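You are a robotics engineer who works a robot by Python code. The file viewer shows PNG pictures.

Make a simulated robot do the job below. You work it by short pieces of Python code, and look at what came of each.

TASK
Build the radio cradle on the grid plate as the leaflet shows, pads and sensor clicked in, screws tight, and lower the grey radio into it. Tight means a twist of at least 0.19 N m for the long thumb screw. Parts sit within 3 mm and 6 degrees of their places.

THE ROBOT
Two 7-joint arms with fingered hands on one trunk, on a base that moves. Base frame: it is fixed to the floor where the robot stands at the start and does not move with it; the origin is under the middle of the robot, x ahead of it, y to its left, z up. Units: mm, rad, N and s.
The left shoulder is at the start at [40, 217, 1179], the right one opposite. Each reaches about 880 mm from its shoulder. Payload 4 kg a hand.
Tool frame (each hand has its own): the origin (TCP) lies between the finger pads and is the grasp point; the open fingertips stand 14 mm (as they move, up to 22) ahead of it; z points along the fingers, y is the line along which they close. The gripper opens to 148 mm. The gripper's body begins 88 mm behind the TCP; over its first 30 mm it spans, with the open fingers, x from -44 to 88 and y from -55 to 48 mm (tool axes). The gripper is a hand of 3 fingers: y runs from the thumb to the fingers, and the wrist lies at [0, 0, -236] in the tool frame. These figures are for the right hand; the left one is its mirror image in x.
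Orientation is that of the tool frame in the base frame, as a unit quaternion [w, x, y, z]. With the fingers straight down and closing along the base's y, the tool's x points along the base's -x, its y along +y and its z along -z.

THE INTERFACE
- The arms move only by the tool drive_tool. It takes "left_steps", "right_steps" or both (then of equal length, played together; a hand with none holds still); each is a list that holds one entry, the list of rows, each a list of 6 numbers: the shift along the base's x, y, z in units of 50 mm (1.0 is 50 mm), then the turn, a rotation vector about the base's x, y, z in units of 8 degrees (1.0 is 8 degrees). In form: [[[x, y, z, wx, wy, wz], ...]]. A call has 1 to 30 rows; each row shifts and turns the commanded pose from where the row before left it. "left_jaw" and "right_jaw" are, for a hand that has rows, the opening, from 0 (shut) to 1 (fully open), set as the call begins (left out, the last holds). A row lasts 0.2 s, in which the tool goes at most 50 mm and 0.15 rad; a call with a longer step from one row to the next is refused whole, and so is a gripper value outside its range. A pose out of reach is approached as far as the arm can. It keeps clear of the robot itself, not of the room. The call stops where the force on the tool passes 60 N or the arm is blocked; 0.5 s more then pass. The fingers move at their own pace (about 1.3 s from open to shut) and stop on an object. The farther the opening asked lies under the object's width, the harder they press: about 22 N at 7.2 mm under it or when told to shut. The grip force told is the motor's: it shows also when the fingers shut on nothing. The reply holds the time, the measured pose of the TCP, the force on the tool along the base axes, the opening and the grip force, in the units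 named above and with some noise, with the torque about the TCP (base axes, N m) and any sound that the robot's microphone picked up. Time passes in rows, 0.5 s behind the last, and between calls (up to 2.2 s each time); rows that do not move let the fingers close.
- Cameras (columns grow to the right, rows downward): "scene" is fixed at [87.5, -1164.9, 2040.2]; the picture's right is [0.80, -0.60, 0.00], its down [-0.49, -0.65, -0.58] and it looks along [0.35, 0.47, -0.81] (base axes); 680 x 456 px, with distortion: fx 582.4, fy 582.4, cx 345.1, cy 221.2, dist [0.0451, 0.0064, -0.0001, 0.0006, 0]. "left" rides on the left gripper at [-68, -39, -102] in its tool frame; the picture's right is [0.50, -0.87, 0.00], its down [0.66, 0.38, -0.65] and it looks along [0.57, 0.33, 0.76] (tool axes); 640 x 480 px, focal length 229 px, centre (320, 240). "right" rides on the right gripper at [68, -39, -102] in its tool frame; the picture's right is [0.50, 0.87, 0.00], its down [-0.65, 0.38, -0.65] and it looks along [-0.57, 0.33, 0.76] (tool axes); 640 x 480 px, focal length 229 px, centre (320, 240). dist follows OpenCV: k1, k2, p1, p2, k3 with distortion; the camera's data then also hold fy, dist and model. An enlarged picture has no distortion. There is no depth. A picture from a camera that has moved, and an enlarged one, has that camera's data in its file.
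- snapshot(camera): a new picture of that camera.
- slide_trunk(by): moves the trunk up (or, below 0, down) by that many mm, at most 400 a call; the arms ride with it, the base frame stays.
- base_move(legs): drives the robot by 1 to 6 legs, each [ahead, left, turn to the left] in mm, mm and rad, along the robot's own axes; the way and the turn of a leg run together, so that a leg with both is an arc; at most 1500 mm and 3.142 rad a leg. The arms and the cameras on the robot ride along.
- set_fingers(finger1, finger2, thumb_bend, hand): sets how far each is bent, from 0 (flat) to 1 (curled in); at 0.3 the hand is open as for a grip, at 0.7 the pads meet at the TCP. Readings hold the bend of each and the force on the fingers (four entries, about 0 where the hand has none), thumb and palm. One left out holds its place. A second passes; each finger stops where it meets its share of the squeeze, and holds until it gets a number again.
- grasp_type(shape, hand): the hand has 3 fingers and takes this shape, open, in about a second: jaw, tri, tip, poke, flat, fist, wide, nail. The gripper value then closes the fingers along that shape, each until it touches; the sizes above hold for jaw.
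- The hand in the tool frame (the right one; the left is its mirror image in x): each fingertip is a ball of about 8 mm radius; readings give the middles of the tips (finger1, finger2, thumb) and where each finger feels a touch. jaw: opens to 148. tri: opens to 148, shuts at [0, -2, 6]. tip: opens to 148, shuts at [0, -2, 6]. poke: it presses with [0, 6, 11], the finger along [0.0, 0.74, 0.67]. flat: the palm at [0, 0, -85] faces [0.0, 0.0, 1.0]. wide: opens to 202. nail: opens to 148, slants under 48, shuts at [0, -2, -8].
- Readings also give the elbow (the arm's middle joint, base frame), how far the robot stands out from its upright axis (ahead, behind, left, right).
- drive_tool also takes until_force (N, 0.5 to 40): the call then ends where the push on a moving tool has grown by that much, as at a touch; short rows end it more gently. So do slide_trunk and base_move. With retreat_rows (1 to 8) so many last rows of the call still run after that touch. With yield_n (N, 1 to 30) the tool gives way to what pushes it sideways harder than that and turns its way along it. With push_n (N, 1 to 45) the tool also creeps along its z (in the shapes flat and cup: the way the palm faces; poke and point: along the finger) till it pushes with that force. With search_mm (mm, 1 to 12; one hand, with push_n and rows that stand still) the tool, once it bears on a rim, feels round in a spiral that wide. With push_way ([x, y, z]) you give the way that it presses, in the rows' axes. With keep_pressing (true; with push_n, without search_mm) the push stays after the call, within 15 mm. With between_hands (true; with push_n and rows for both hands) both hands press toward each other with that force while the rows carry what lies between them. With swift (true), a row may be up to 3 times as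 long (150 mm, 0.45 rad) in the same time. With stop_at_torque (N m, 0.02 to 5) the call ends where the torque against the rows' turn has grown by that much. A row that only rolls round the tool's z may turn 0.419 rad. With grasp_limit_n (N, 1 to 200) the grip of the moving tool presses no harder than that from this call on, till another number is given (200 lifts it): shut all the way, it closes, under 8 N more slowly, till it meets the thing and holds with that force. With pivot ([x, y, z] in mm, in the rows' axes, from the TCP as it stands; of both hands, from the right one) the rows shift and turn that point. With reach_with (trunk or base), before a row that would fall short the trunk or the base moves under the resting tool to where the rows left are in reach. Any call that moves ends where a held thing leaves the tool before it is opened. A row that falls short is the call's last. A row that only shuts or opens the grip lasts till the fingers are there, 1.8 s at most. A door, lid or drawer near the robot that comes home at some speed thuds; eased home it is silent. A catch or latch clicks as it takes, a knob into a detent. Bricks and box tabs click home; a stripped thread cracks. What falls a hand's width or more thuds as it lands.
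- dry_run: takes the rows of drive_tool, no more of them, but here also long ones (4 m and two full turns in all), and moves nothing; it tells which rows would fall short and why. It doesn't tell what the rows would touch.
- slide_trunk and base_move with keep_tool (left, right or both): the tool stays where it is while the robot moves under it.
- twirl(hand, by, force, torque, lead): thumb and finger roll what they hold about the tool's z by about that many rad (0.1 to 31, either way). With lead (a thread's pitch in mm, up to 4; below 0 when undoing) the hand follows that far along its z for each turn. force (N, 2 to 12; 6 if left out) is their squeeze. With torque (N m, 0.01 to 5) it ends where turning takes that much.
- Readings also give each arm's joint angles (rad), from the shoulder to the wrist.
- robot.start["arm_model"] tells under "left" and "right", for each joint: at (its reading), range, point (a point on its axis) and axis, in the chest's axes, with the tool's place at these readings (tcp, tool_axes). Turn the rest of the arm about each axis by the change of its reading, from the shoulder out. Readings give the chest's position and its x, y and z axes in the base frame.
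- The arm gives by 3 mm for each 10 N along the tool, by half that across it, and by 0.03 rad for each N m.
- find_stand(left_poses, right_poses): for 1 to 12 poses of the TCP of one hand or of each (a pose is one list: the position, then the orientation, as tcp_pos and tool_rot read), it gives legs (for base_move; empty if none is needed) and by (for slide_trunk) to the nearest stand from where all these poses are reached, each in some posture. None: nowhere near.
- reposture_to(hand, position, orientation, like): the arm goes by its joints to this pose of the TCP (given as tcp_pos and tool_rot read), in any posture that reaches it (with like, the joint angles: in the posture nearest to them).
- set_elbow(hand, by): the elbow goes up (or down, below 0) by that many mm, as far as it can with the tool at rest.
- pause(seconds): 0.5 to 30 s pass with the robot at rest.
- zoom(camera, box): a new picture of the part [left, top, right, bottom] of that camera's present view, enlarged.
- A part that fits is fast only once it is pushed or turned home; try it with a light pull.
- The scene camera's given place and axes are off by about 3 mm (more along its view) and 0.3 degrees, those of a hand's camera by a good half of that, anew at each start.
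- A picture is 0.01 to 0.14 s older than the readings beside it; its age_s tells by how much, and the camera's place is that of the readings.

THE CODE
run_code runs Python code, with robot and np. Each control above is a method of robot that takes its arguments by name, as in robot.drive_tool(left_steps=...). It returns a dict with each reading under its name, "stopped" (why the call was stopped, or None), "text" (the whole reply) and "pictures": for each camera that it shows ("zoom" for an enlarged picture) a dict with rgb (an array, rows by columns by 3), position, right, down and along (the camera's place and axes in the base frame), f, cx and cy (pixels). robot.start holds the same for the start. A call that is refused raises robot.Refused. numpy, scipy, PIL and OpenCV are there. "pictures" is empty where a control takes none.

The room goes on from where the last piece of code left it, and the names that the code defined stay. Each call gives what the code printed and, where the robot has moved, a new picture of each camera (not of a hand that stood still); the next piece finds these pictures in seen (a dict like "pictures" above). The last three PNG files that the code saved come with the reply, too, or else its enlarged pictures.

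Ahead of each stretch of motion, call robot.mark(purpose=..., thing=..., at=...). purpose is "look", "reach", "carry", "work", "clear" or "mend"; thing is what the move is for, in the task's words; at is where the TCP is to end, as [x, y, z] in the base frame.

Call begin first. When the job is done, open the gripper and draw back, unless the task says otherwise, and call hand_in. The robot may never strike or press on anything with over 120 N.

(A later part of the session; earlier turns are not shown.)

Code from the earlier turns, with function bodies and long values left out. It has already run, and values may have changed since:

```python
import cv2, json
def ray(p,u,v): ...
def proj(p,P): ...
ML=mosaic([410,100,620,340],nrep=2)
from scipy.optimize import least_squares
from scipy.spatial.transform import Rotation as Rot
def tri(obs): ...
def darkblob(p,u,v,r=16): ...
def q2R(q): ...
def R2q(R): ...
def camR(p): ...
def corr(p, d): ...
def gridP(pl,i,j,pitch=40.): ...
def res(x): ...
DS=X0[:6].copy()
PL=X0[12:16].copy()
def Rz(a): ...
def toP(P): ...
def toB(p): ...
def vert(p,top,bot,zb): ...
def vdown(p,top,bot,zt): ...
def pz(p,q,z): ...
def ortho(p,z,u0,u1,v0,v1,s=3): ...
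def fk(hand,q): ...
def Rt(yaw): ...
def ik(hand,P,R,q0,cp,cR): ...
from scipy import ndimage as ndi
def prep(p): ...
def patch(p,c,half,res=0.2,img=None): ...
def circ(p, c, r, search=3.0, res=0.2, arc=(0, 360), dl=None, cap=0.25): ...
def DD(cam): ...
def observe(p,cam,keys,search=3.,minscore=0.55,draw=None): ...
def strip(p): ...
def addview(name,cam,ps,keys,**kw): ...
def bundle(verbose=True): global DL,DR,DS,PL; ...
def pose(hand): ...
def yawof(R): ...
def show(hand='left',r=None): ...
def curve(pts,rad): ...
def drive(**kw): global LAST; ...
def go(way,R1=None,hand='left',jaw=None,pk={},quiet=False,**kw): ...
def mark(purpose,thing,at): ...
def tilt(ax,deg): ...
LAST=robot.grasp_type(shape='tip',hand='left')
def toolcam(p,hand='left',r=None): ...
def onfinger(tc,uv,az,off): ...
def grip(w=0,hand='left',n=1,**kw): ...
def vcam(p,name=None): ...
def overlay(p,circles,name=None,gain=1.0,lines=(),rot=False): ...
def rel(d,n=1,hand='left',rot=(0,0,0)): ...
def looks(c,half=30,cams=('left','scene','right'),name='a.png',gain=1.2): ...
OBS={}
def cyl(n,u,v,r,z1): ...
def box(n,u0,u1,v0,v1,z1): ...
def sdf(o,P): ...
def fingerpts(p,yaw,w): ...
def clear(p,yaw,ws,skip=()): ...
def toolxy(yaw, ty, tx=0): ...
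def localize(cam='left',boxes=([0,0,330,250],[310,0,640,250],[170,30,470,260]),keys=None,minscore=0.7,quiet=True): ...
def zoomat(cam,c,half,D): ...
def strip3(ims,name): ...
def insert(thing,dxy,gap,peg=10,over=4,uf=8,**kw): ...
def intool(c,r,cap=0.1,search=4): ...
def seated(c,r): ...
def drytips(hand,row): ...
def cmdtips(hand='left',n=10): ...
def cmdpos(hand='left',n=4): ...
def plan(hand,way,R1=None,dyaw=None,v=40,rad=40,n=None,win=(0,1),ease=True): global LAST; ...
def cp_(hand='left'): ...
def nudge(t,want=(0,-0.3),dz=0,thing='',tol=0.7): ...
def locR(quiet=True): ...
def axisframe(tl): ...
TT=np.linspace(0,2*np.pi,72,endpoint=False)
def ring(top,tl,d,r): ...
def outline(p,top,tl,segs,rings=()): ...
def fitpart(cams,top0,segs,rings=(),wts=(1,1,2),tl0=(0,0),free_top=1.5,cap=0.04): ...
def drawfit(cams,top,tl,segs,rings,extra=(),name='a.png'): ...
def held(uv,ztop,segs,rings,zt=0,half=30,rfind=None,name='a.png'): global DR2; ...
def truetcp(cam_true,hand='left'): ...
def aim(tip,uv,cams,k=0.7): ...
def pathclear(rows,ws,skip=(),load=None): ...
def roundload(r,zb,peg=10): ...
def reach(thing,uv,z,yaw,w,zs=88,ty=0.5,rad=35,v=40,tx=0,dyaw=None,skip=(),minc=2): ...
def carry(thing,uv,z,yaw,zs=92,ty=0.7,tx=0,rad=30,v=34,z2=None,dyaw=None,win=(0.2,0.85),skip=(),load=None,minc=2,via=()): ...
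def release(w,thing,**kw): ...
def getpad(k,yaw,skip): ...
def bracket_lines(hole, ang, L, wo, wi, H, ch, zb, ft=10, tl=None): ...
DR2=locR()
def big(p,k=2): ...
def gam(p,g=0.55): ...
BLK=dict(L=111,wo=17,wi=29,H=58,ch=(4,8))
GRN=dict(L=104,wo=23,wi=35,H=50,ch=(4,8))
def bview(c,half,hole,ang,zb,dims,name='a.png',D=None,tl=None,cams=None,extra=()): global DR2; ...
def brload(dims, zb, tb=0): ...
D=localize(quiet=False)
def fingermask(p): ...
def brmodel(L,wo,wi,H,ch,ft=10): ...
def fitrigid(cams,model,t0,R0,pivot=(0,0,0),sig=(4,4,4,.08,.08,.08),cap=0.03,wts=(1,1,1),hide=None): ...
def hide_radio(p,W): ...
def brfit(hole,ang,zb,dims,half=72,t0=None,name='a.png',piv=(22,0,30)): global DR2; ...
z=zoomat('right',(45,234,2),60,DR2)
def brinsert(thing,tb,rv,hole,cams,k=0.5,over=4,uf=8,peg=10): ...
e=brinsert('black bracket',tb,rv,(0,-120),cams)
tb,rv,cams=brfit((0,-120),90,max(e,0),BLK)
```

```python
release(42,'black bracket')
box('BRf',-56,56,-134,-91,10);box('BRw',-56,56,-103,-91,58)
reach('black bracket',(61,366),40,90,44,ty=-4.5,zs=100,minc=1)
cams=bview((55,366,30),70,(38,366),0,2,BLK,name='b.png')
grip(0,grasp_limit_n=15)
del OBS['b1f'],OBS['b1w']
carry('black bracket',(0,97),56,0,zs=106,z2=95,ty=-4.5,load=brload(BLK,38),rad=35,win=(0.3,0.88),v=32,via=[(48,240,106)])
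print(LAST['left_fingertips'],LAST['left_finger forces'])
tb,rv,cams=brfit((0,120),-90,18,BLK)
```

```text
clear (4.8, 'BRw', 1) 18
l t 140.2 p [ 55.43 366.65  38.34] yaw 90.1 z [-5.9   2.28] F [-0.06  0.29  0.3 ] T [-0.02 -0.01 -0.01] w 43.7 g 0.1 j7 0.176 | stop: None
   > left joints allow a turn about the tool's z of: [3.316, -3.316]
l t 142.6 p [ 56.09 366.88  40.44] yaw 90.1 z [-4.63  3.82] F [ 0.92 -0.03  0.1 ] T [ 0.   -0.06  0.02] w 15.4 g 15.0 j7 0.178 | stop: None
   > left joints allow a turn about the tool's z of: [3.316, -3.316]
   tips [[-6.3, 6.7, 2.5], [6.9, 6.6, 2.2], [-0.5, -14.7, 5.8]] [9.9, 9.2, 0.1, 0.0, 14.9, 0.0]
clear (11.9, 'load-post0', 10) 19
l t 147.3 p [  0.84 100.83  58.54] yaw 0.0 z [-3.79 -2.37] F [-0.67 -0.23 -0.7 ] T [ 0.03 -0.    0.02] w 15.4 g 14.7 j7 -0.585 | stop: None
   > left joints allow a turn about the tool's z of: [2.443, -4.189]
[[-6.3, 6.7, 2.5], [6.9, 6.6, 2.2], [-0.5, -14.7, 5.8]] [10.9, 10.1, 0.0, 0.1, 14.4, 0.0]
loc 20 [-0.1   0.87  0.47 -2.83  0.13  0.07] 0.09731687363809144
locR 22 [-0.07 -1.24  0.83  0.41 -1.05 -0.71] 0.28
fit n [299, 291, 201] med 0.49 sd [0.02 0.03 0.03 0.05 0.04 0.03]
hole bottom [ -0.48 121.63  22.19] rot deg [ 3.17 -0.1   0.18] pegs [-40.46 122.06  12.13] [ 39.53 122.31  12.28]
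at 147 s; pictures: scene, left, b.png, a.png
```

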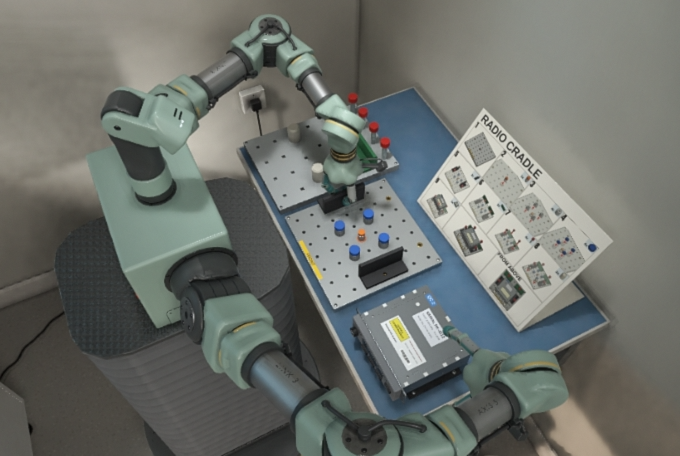

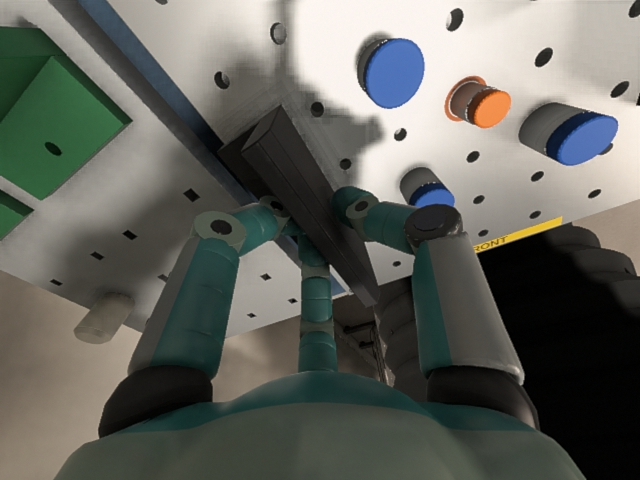

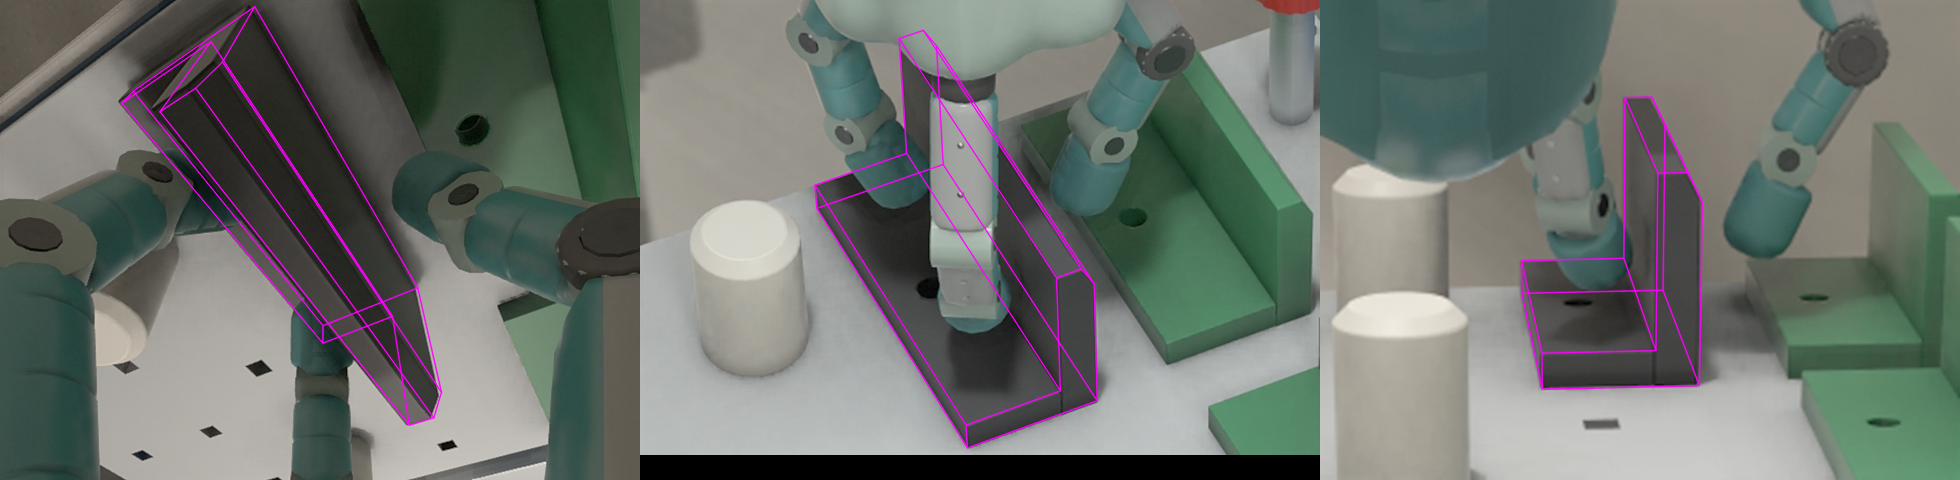

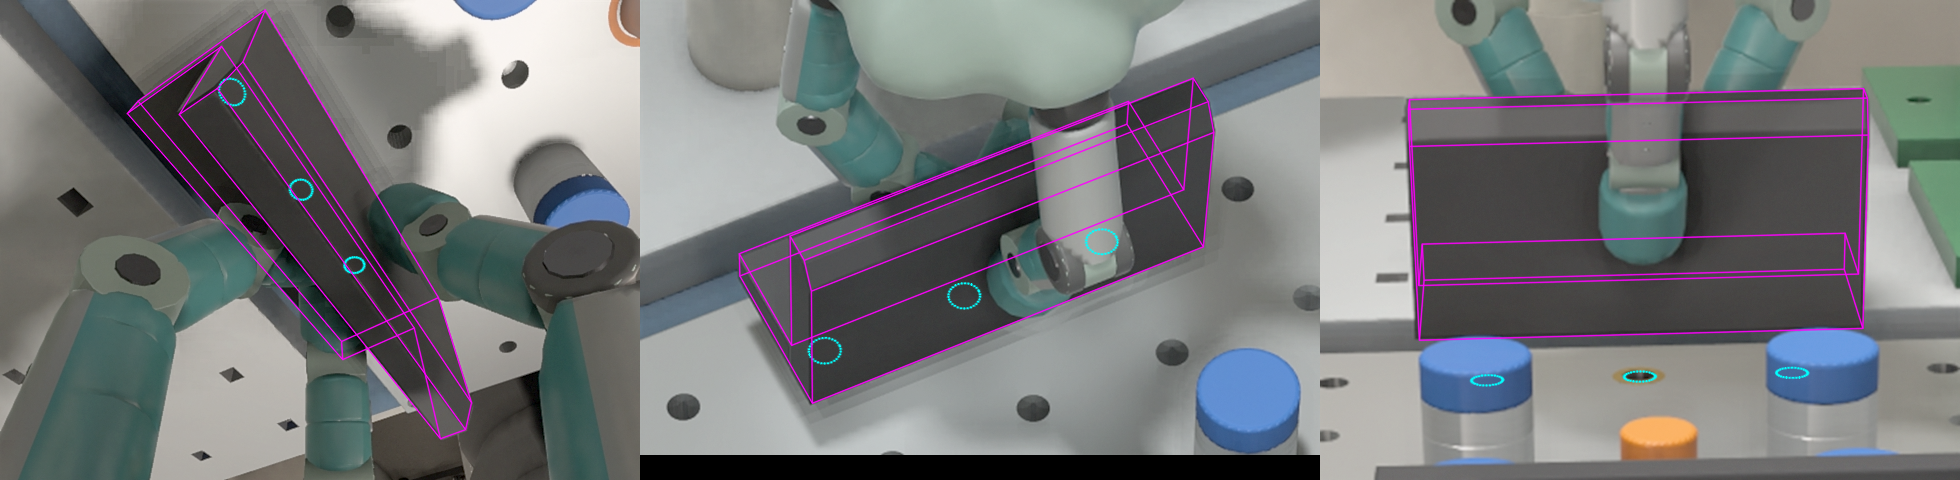

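```python
e=brinsert('black bracket',tb,rv,(0,120),cams)
tb,rv,cams=brfit((0,120),-90,max(e,0),BLK)
box('BLf',-56,56,91,134,10);box('BLw',-56,56,91,103,58)
for off in [0,4,7]:
    print(off,clear((130.5,234+off,38),90,[44,15],['g0w']),clear((130.5,366-off,38),90,[44,15],['g1w']),clear((95.5,80-off,34),-90,[42,15]),clear((95.5,-80+off,34),-90,[42,15]))
```

```text
cmd-true [ 0.07 -0.16 -2.68] shift [0.45 0.52] gap 21.13084774052804
l t 149.6 p [  0.92 100.95  35.34] yaw 0.1 z [ -5.01 -52.71] F [-0.8  -0.05  1.5 ] T [-0.01 -0.02  0.01] w 15.7 g 15.2 j7 -0.581 | stop: stopped in row 7 (left hand): the force on the tool changed by as much as was asked; the commanded pose now lies on the row's line, as far along as the tool got
   > left joints allow a turn about the tool's z of: [2.618, -4.189]
   > stopped in row 7 (left hand): the force on the tool changed by as much as was asked; the commanded pose now lies on the row's line, as far along as the tool got
   seat expected at z 37.4
loc 16 [-0.07  0.58 -0.34 -0.61 -1.92 -0.98] 0.14079827745483942
locR 21 [-0.08 -1.11  0.81  0.74 -1.05 -0.84] 0.37
fit n [323, 269, 173] med 0.42 sd [0.02 0.03 0.04 0.05 0.04 0.03]
hole bottom [ -0.12 120.32   0.03] rot deg [0.34 0.09 0.01] pegs [-40.14 120.37  -9.91] [ 39.86 120.39 -10.04]
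0 (5.5, 'scr0') (6.5, 'scr3') (1.5, 'BLw') (1.5, 'BRw')
4 (8.5, 'scr1') (7.5, 'scr2') (5.5, 'BLw') (5.5, 'BRw')
7 (5.5, 'scr1') (4.5, 'scr2') (8.5, 'BLw') (8.5, 'BRw')
at 150 s; pictures: scene, left, a.png
```

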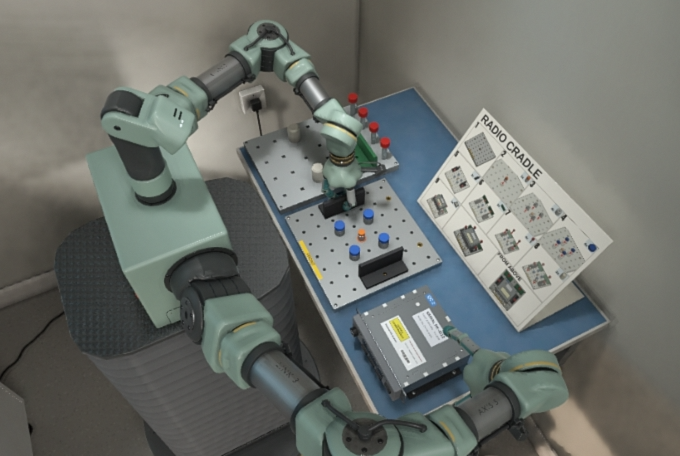

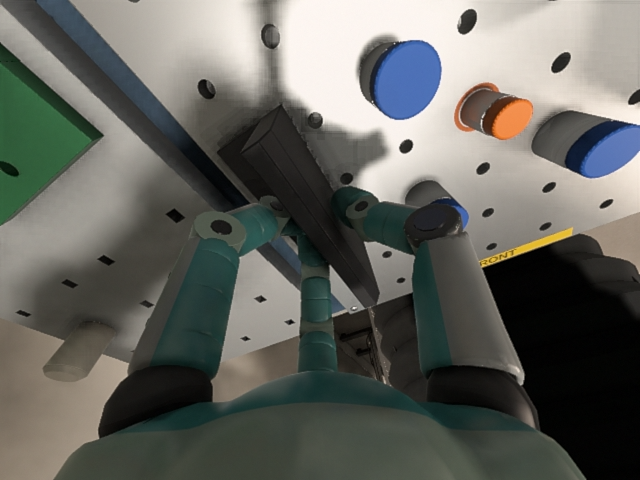

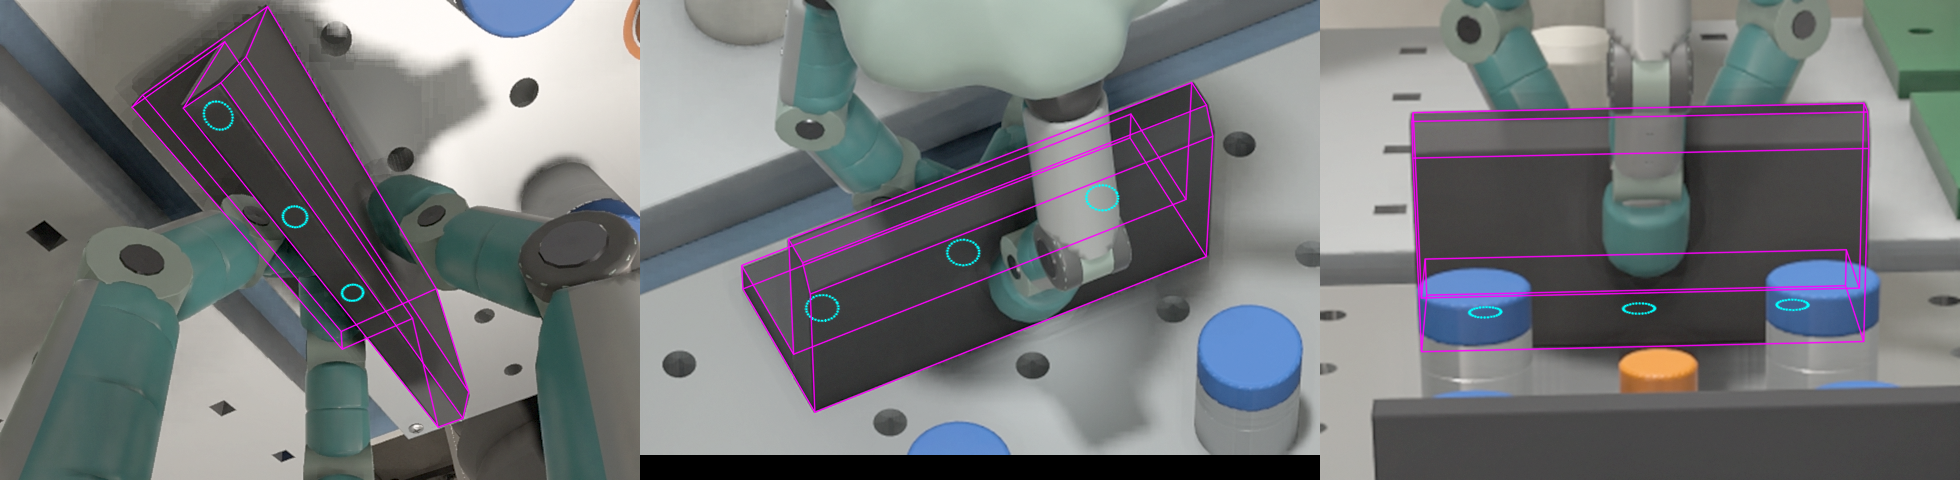

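```python
cL=corr(ML,DS);bl=pz(cL,(42,605),-17);br=pz(cL,(645,1388),-17);ex=(br-bl)/np.linalg.norm(br-bl)
o,dd=ray(cL,437,52);o=toP(o);dd=Rz(PL[3]).T@dd;tl_=o+dd*((bl-o)@ex)/(dd@ex);print(bl,br,tl_,np.linalg.norm(tl_-bl))
for k in range(8):
    a=bl+(tl_-bl)*k/8;b=bl+(tl_-bl)*(k+1)/8;box('leaf%d'%k,a[0],400,-375,58,b[2])
release(42,'black bracket')
reach('green bracket',(135,239),37,90,44,ty=-4.5,zs=100,minc=1)
cams=bview((125,234,28),70,(106,234),0,2,GRN,name='b.png')
```

```text
[190.65  49.97 -17.  ] [ 205.57 -370.6   -17.  ] [340.54  55.28 243.26] 300.382215389096
clear (5.5, 'g0w', 16) 19
l t 154.9 p [129.93 238.54  36.24] yaw 89.6 z [0. 0.] F [ 0.25 -0.26  0.  ] T [0.04 0.02 0.  ] w 44.6 g 0.0 j7 0.283 | stop: None
   > left joints allow a turn about the tool's z of: [3.316, -3.142]
at 155 s; pictures: scene, left, b.png
```

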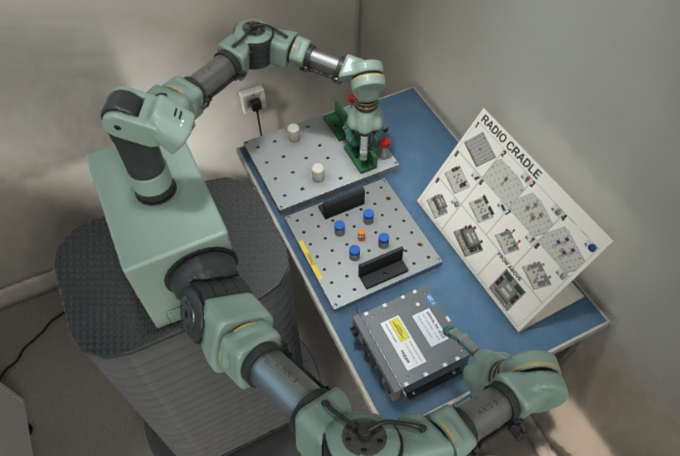

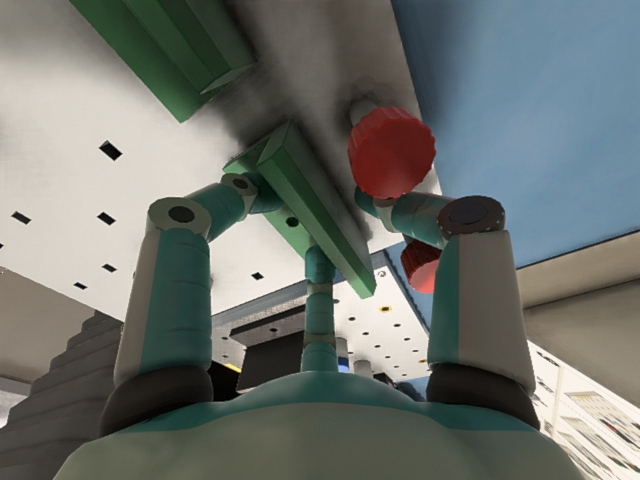

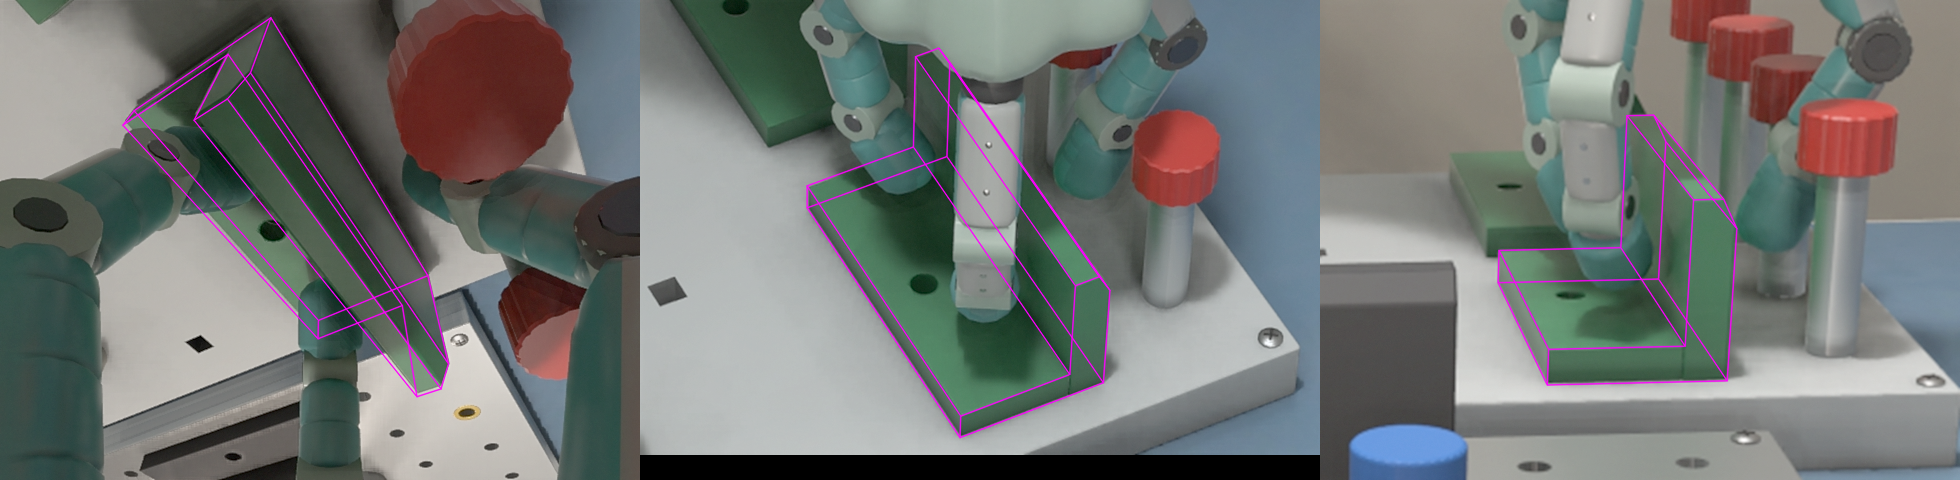

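```python
from scipy.interpolate import PchipInterpolator as PCH
def keyed(keys,yawkeys,Rend=None):
    # keys: [(row,(u,v,z))], yawkeys: [(row,yaw)], both start from the present commanded pose
    p=cp_();R0=pose('left')[1];y0=yawof(R0)
    n=keys[-1][0];ts=np.arange(n+1)
    K=[(-1,p),(0,p)]+[(t,np.array(q,float)) for t,q in keys]+[(n+1,np.array(keys[-1][1],float))]
    Ps=toB(PCH([k[0] for k in K],np.array([k[1] for k in K]))(ts))
    yk=[(0,y0)]+[(t,y0 if y is None else y) for t,y in yawkeys];ys=np.interp(ts,[k[0] for k in yk],[k[1] for k in yk])
    E=Rot.from_matrix(R0@Rt(y0).T).as_rotvec();f=np.clip((ts-yk[1][0])/max(yk[-1][0]-yk[1][0],1),0,1)
    Rs=[Rot.from_rotvec(E*(1-a)).as_matrix()@Rt(y) for a,y in zip(f,ys)]
    dR=np.array([Rot.from_matrix(b@a.T).as_rotvec() for a,b in zip(Rs[:-1],Rs[1:])]);dP=np.diff(Ps,axis=0)
    assert np.linalg.norm(dP,axis=1).max()<49.5 and np.linalg.norm(dR,axis=1).max()<0.1495,(np.linalg.norm(dP,axis=1).max(),np.linalg.norm(dR,axis=1).max())
    return np.c_[dP/50,dR/np.radians(8)].tolist()
grip(0,grasp_limit_n=15)
del OBS['g0f'],OBS['g0w']
p=cp_()
rows=keyed([(2,p+[0,0,18]),(5,p+[0,0,72]),(8,(112,222,118)),(22,(96,82,114)),(26,(95.5,75,100)),(30,(95.5,75,54))],[(4,None),(26,-90)])
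c=pathclear(rows,[15],(),brload(GRN,35,5));print(c)
print(robot.dry_run(left_steps=[rows])['text'])
```

```text
l t 156.7 p [129.8  238.72  35.74] yaw 89.6 z [0. 0.] F [ 0.39 -0.43  0.  ] T [ 0.02 -0.01 -0.02] w 12.9 g 15.1 j7 0.283 | stop: None
   > left joints allow a turn about the tool's z of: [3.316, -3.142]
   tips [[-5.6, 5.8, 4.9], [8.2, 5.6, 4.5], [0.2, -17.6, 5.9]] [7.1, 5.5, 0.0, 0.1, 8.7, 0.0]
(8.4, 'scr1', 0)
every row is in reach
left fingertips at the last pose, as now bent (base frame): [[716.0, -499.0, 889.0], [718.0, -486.0, 890.0], [693.0, -490.0, 888.0]]
at 157 s; pictures: scene, left
```

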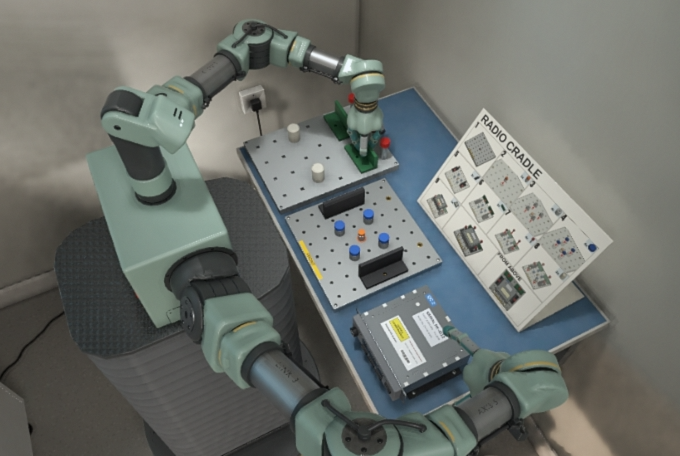

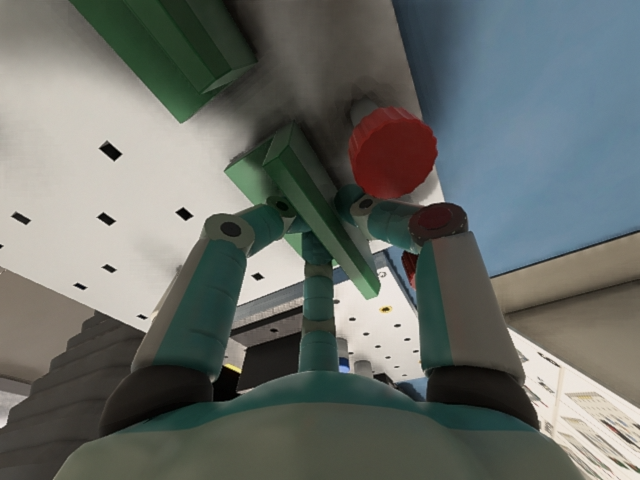

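```python
mark('carry','green bracket',(95.5,75,54));drive(left_steps=[rows]);show()
def hide_radio(p,W):
    o=toP(p['position']);d=W-o;s=(64-o[2])/d[:,2];Q=o+d*s[:,None]
    h=(s<1)&(Q[:,0]>-135)&(Q[:,0]<57)&(Q[:,1]<-205)&(Q[:,1]>-392)
    u=-d/np.linalg.norm(d,axis=1)[:,None]
    for t in np.arange(4,260,3.):
        Q=W+u*t
        for n,ob in OBS.items():
            if n[0] in 'BGS' or n=='sensor': h|=(sdf(ob,Q)<1)&(t<np.linalg.norm(d,axis=1))
    return h
tb,rv,cams=brfit((120,80),180,19,GRN,piv=(29,0,28))
```

```text
l t 163.3 p [95.94 74.57 54.14] yaw -89.5 z [-2.81 -0.28] F [-0.22 -0.45 -1.4 ] T [-0.02 -0.   -0.01] w 12.8 g 14.9 j7 -2.393 | stop: None
   > left joints allow a turn about the tool's z of: [0.524, -5.934]
loc 14 [ 0.01  1.13  0.7  -2.41 -0.33 -0.22] 0.14030171703518124
locR 20 [-0.19 -0.91  0.69  1.   -0.92 -0.74] 0.33
fit n [153, 153, 189] med 0.46 sd [0.04 0.05 0.06 0.06 0.05 0.04]
hole bottom [118.22  81.14  19.95] rot deg [-0.84 -0.73  1.66] pegs [117.19 120.98   9.36] [119.51  41.02  10.55]
at 163 s; pictures: scene, left, a.png
```

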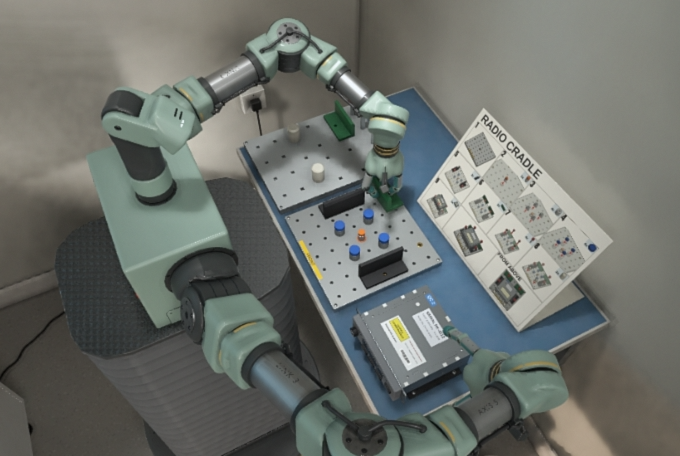

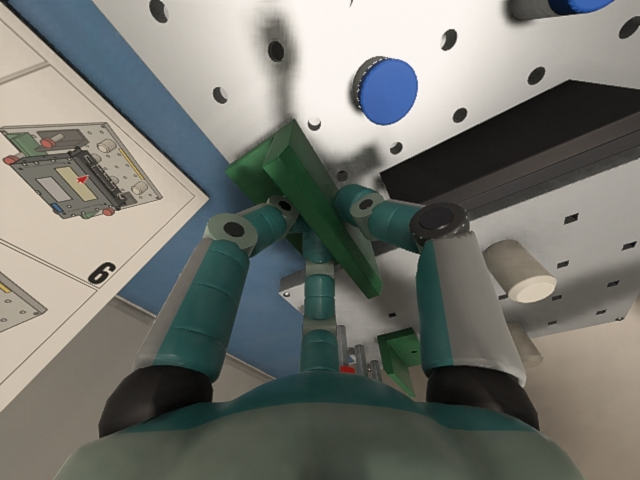

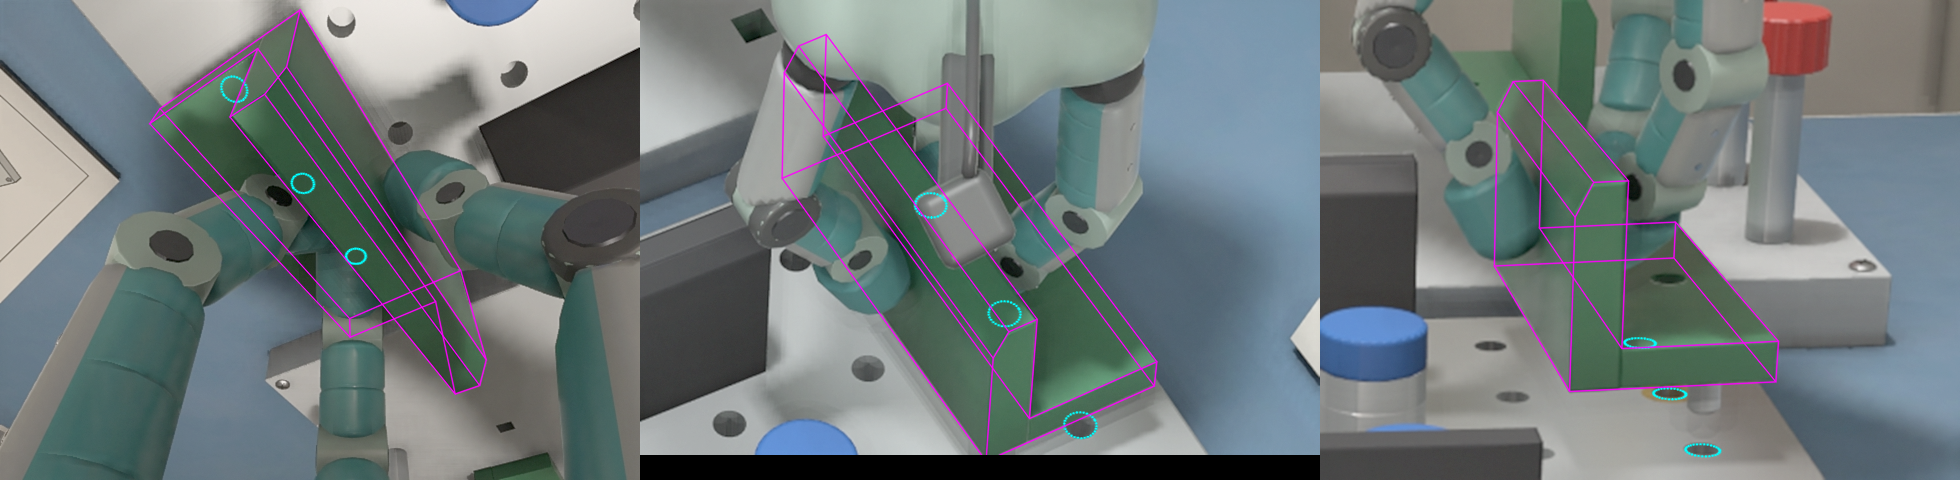

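```python
e=brinsert('green bracket',tb,rv,(120,80),cams)
tb,rv,cams=brfit((120,80),180,max(e,0),GRN,piv=(29,0,28))
```

```text
cmd-true [-1.46 -1.08 -0.37] shift [ 2.8  -0.49] gap 19.75835614324231
l t 165.1 p [98.31 74.41 33.14] yaw -91.4 z [-15.49  15.75] F [1.44 0.48 5.4 ] T [ 0.03  0.08 -0.02] w 13.6 g 14.7 j7 -2.44 | stop: None
   > left joints allow a turn about the tool's z of: [0.524, -5.934]
   seat expected at z 34.4
loc 11 [-0.01  0.37  0.86 -1.28 -0.   -1.11] 0.11350870816037817
locR 18 [-0.12 -0.87  0.48  1.09 -1.27 -0.77] 0.39
fit n [194, 179, 214] med 0.42 sd [0.03 0.04 0.06 0.05 0.05 0.03]
hole bottom [119.76  80.5    0.13] rot deg [0.17 0.17 0.02] pegs [119.71 120.53  -9.76] [119.74  40.53  -9.99]
at 165 s; pictures: scene, left, a.png
```

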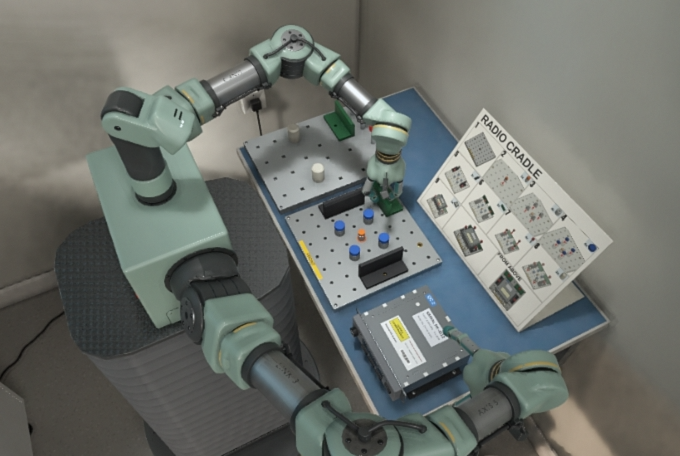

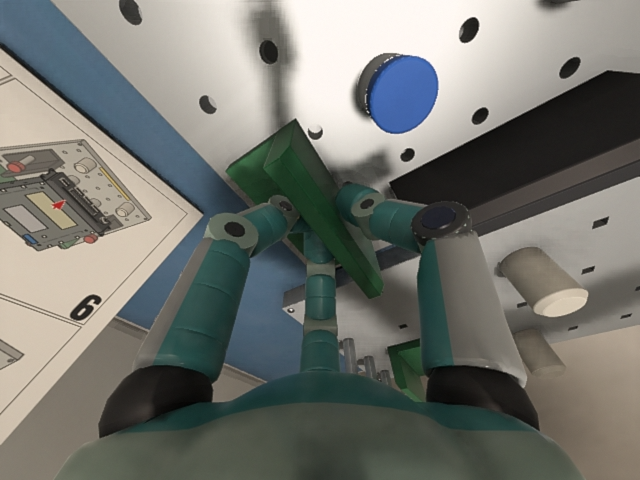

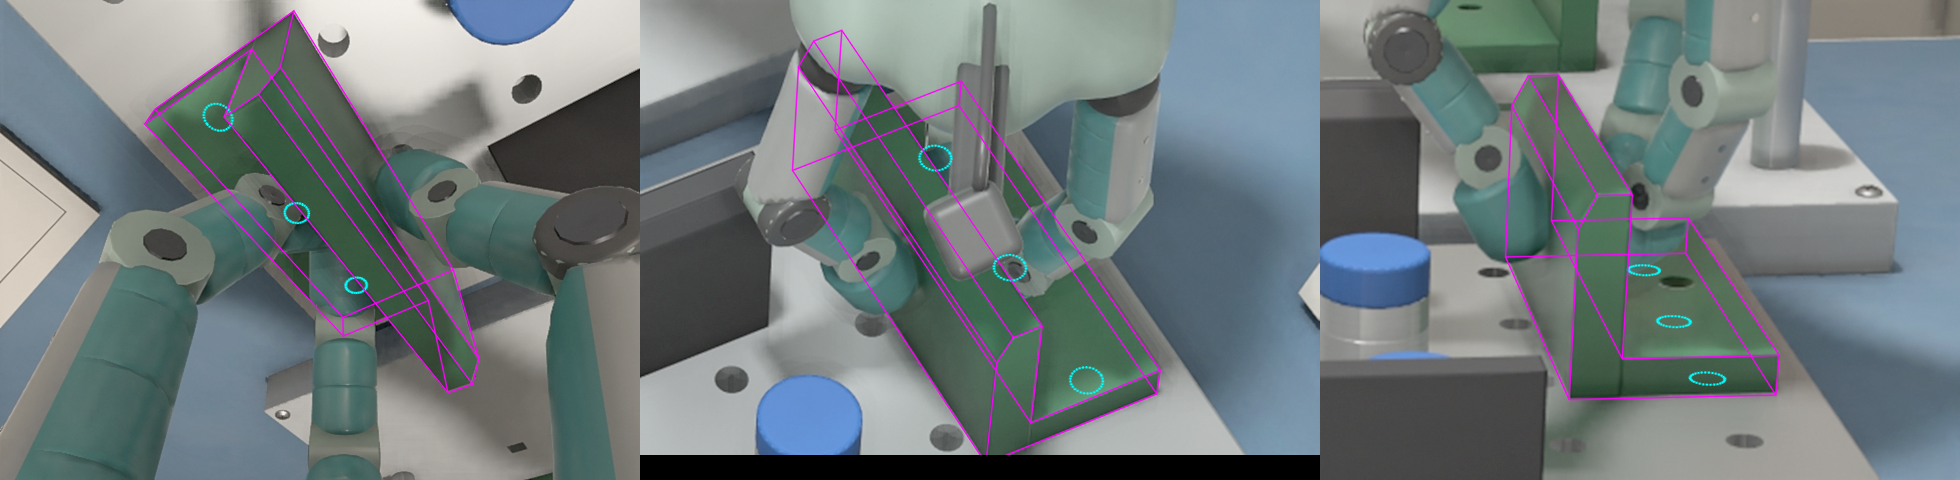

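```python
release(42,'green bracket')
box('GLf',85,134,28,132,10);box('GLw',85,97,28,132,50)
p=cp_()
rows=keyed([(2,p+[0,0,25]),(4,p+[0,0,58]),(7,(98,100,102)),(22,(128,350,102)),(26,(130.5,361,90)),(30,(130.5,361,37))],[(3,None),(25,90)])
c=pathclear(rows,[42,44]);print(c);assert c[0]>2
mark('reach','green bracket',(130.5,361,37));drive(left_steps=[rows],left_jaw=44/148);show()
cams=bview((125,366,28),70,(106,366),0,2,GRN,name='b.png')
```

```text
(4.9, 'g1w', 28)
l t 172.6 p [130.49 361.11  37.44] yaw 89.7 z [-3.08  2.56] F [ 0.57  0.21 -0.5 ] T [ 0.01 -0.01  0.05] w 42.5 g 0.2 j7 0.016 | stop: None
   > left joints allow a turn about the tool's z of: [2.967, -3.316]
at 173 s; pictures: scene, left, b.png
```

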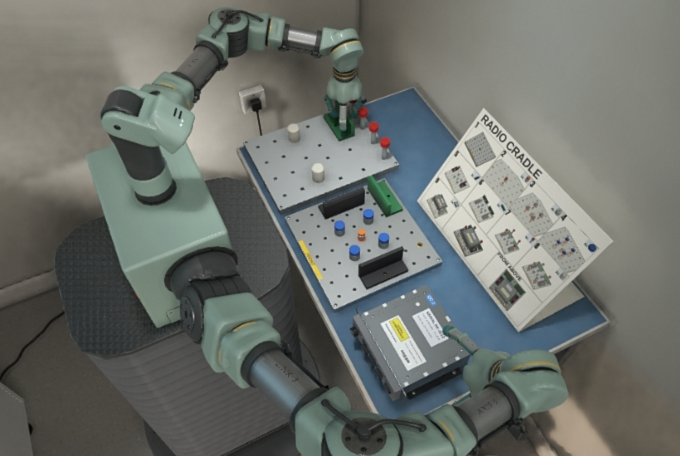

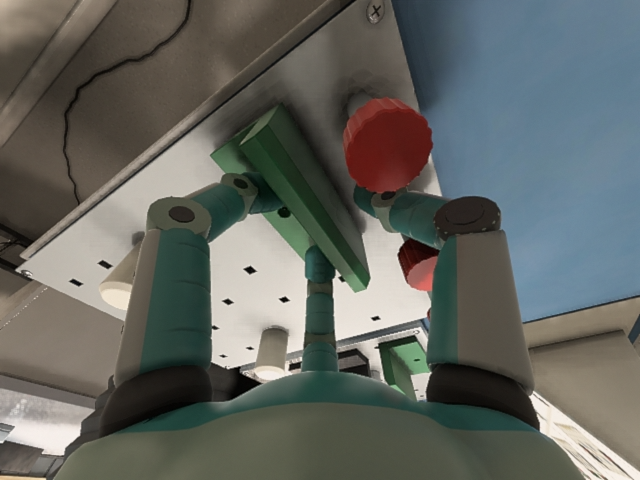

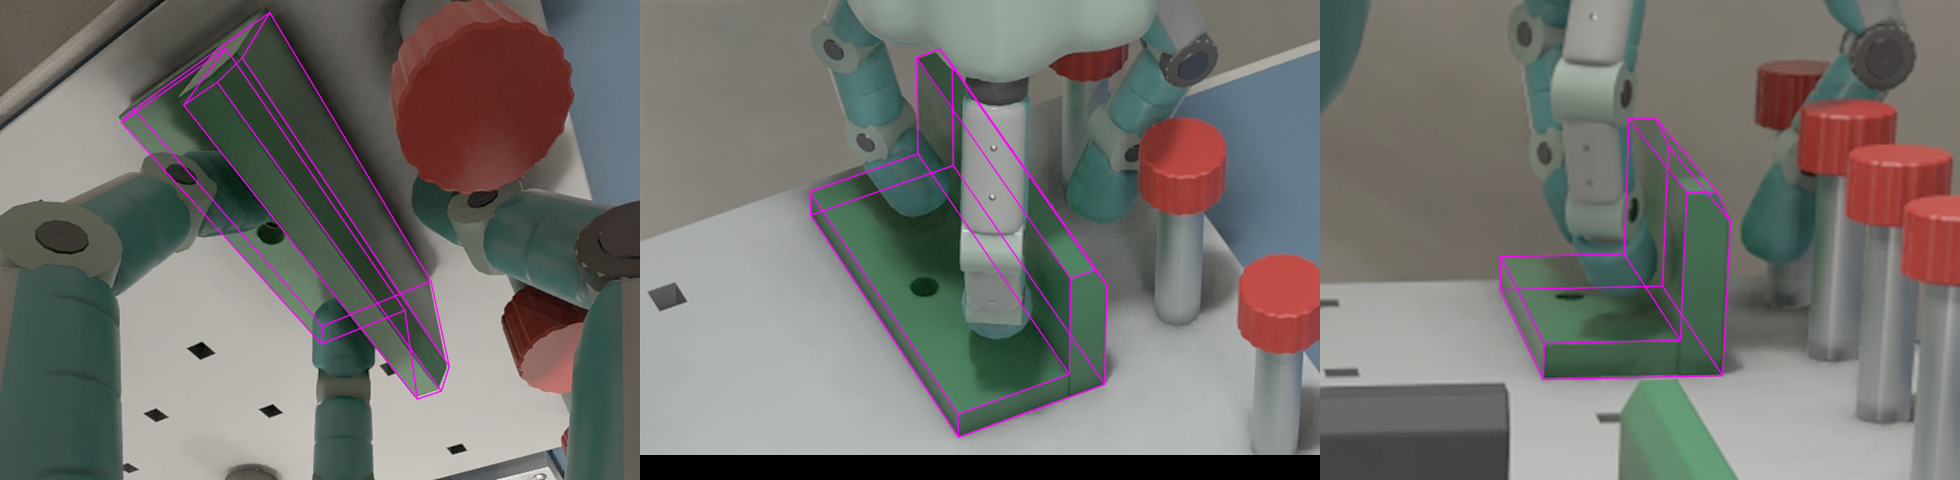

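```python
grip(0,grasp_limit_n=15)
del OBS['g1f'],OBS['g1w']
p=cp_()
rows=keyed([(2,p+[0,0,18]),(5,p+[0,0,72]),(8,(108,325,118)),(22,(96,-50,116)),(26,(96.5,-75,100)),(30,(96.5,-75,54))],[(4,None),(26,-90.5)])
c=pathclear(rows,[15],(),brload(GRN,35,-5));print(c);assert c[0]>2
t=robot.dry_run(left_steps=[rows])['text'];print(t);assert t.startswith('every')
mark('carry','green bracket',(96.5,-75,54));drive(left_steps=[rows]);show()
tb,rv,cams=brfit((120,-80),180,19,GRN,piv=(29,0,28))
```

```text
l t 174.9 p [130.12 360.94  37.04] yaw 89.7 z [-1.8  4.1] F [-0.03  2.84  0.5 ] T [ 0.07 -0.03 -0.03] w 14.2 g 15.1 j7 0.019 | stop: None
   > left joints allow a turn about the tool's z of: [2.967, -3.316]
   tips [[-4.0, 6.4, 5.2], [8.3, 6.2, 1.4], [-0.6, -16.8, 5.6]] [14.0, 10.0, 0.1, 0.0, 15.4, 0.1]
(6.6, 'scr2', 0)
every row is in reach
left fingertips at the last pose, as now bent (base frame): [[689.0, -646.0, 889.0], [691.0, -634.0, 892.0], [667.0, -637.0, 889.0]]
l t 182.0 p [ 96.03 -75.46  54.94] yaw -90.1 z [-1.8   4.09] F [ 0.58 -0.4  -1.6 ] T [-0.03  0.06 -0.03] w 14.1 g 15.4 j7 -2.379 | stop: None
   > left joints allow a turn about the tool's z of: [0.524, -5.76]
loc 14 [ 0.01  0.52  0.61 -1.56 -1.43 -0.51] 0.2740568150011976
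locR 15 [-0.07 -0.99  0.36  0.88 -1.26 -0.69] 0.32
fit n [190, 95, 183] med 0.58 sd [0.04 0.05 0.05 0.06 0.08 0.05]
hole bottom [120.26 -79.47  23.06] rot deg [ 0.86 -2.2   1.72] pegs [119.43 -39.34  13.65] [ 121.85 -119.29   12.5 ]
at 182 s; pictures: scene, left, a.png
```

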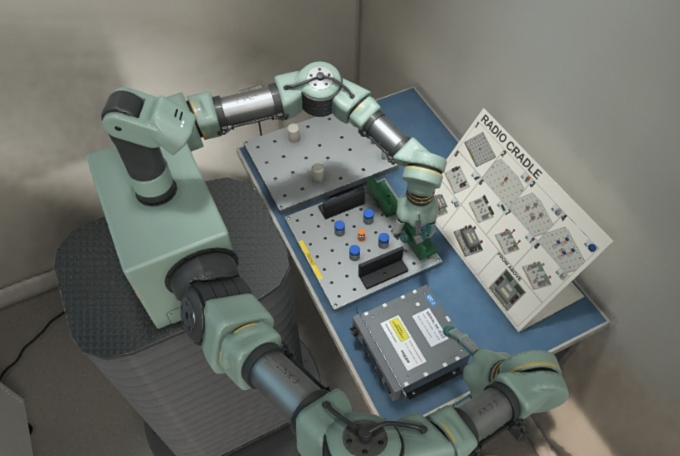

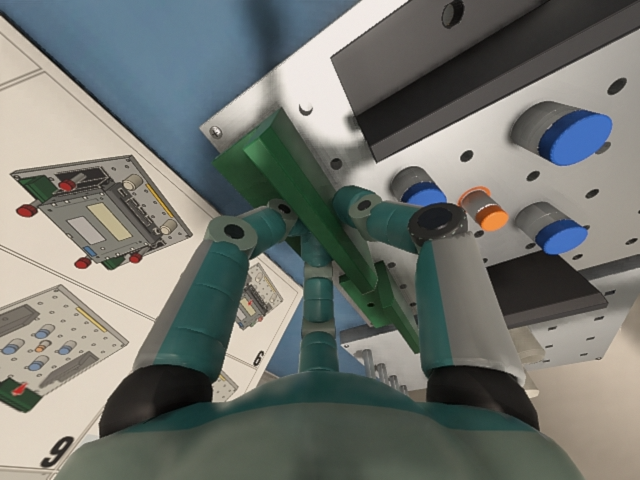

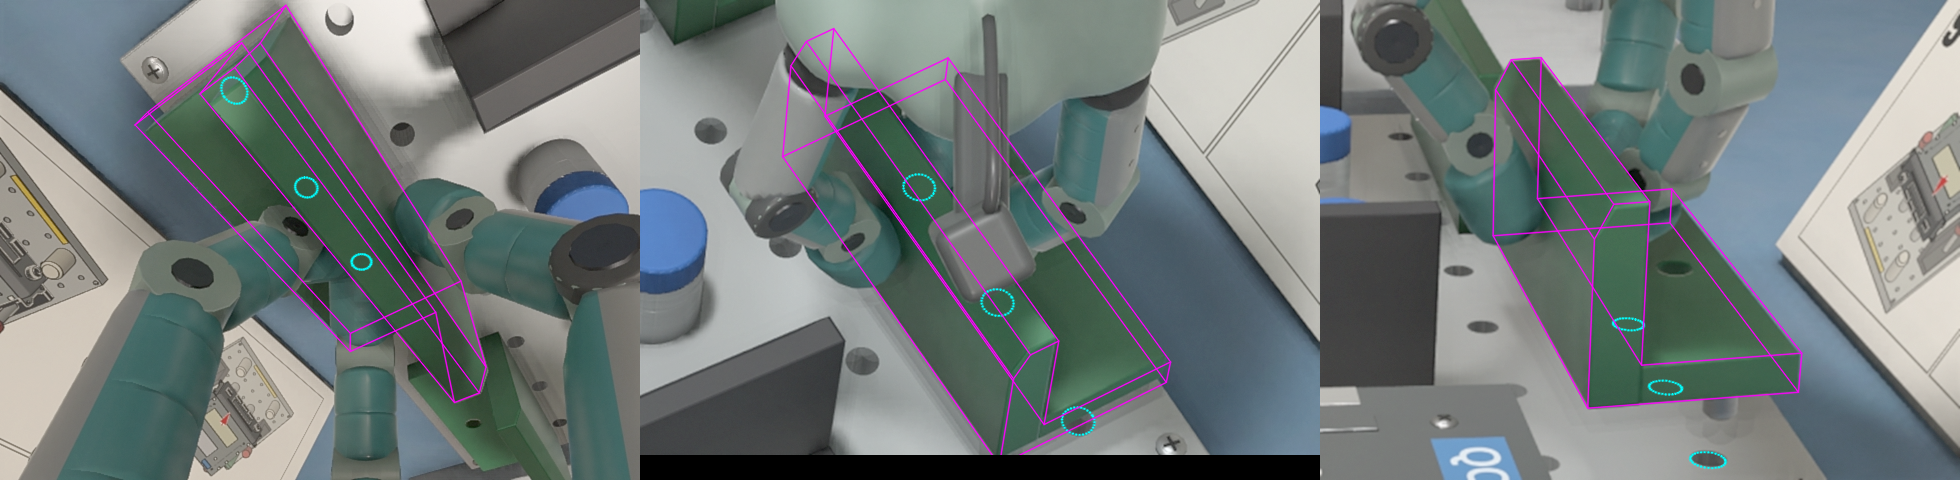

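```python
R0=Rz(np.pi)
for t0,r0 in [([120,-77,22],[0,-2,1.5]),([120,-76.5,21],[-1,-2,1.5]),([120,-77.5,22],[2,-2,1.5])]:
    t,R=fitrigid(cams,brmodel(**GRN),t0,Rot.from_rotvec(np.radians(r0)).as_matrix()@R0,pivot=(29,0,28),hide=hide_radio)
    rv=Rot.from_matrix(R@R0.T).as_rotvec();print(t,np.degrees(rv))
tb=t
ls=bracket_lines(t[:2],180,zb=t[2],tl=rv,**GRN)
overlay(gam(big(cams[0])),[],'a.png',lines=ls);overlay(gam(big(cams[1])),[],'b.png',lines=ls)
```

```text
fit n [159, 98, 188] med 0.57 sd [0.04 0.05 0.05 0.06 0.07 0.05]
[120.58 -76.77  21.96] [ 1.16 -2.29  2.19]
fit n [159, 100, 186] med 0.58 sd [0.04 0.05 0.05 0.06 0.07 0.05]
[120.6  -76.78  21.97] [ 1.18 -2.34  2.17]
fit n [160, 99, 190] med 0.6 sd [0.04 0.05 0.05 0.06 0.07 0.05]
[120.58 -76.77  21.95] [ 1.17 -2.22  2.18]
at 182 s; pictures: a.png, b.png
```

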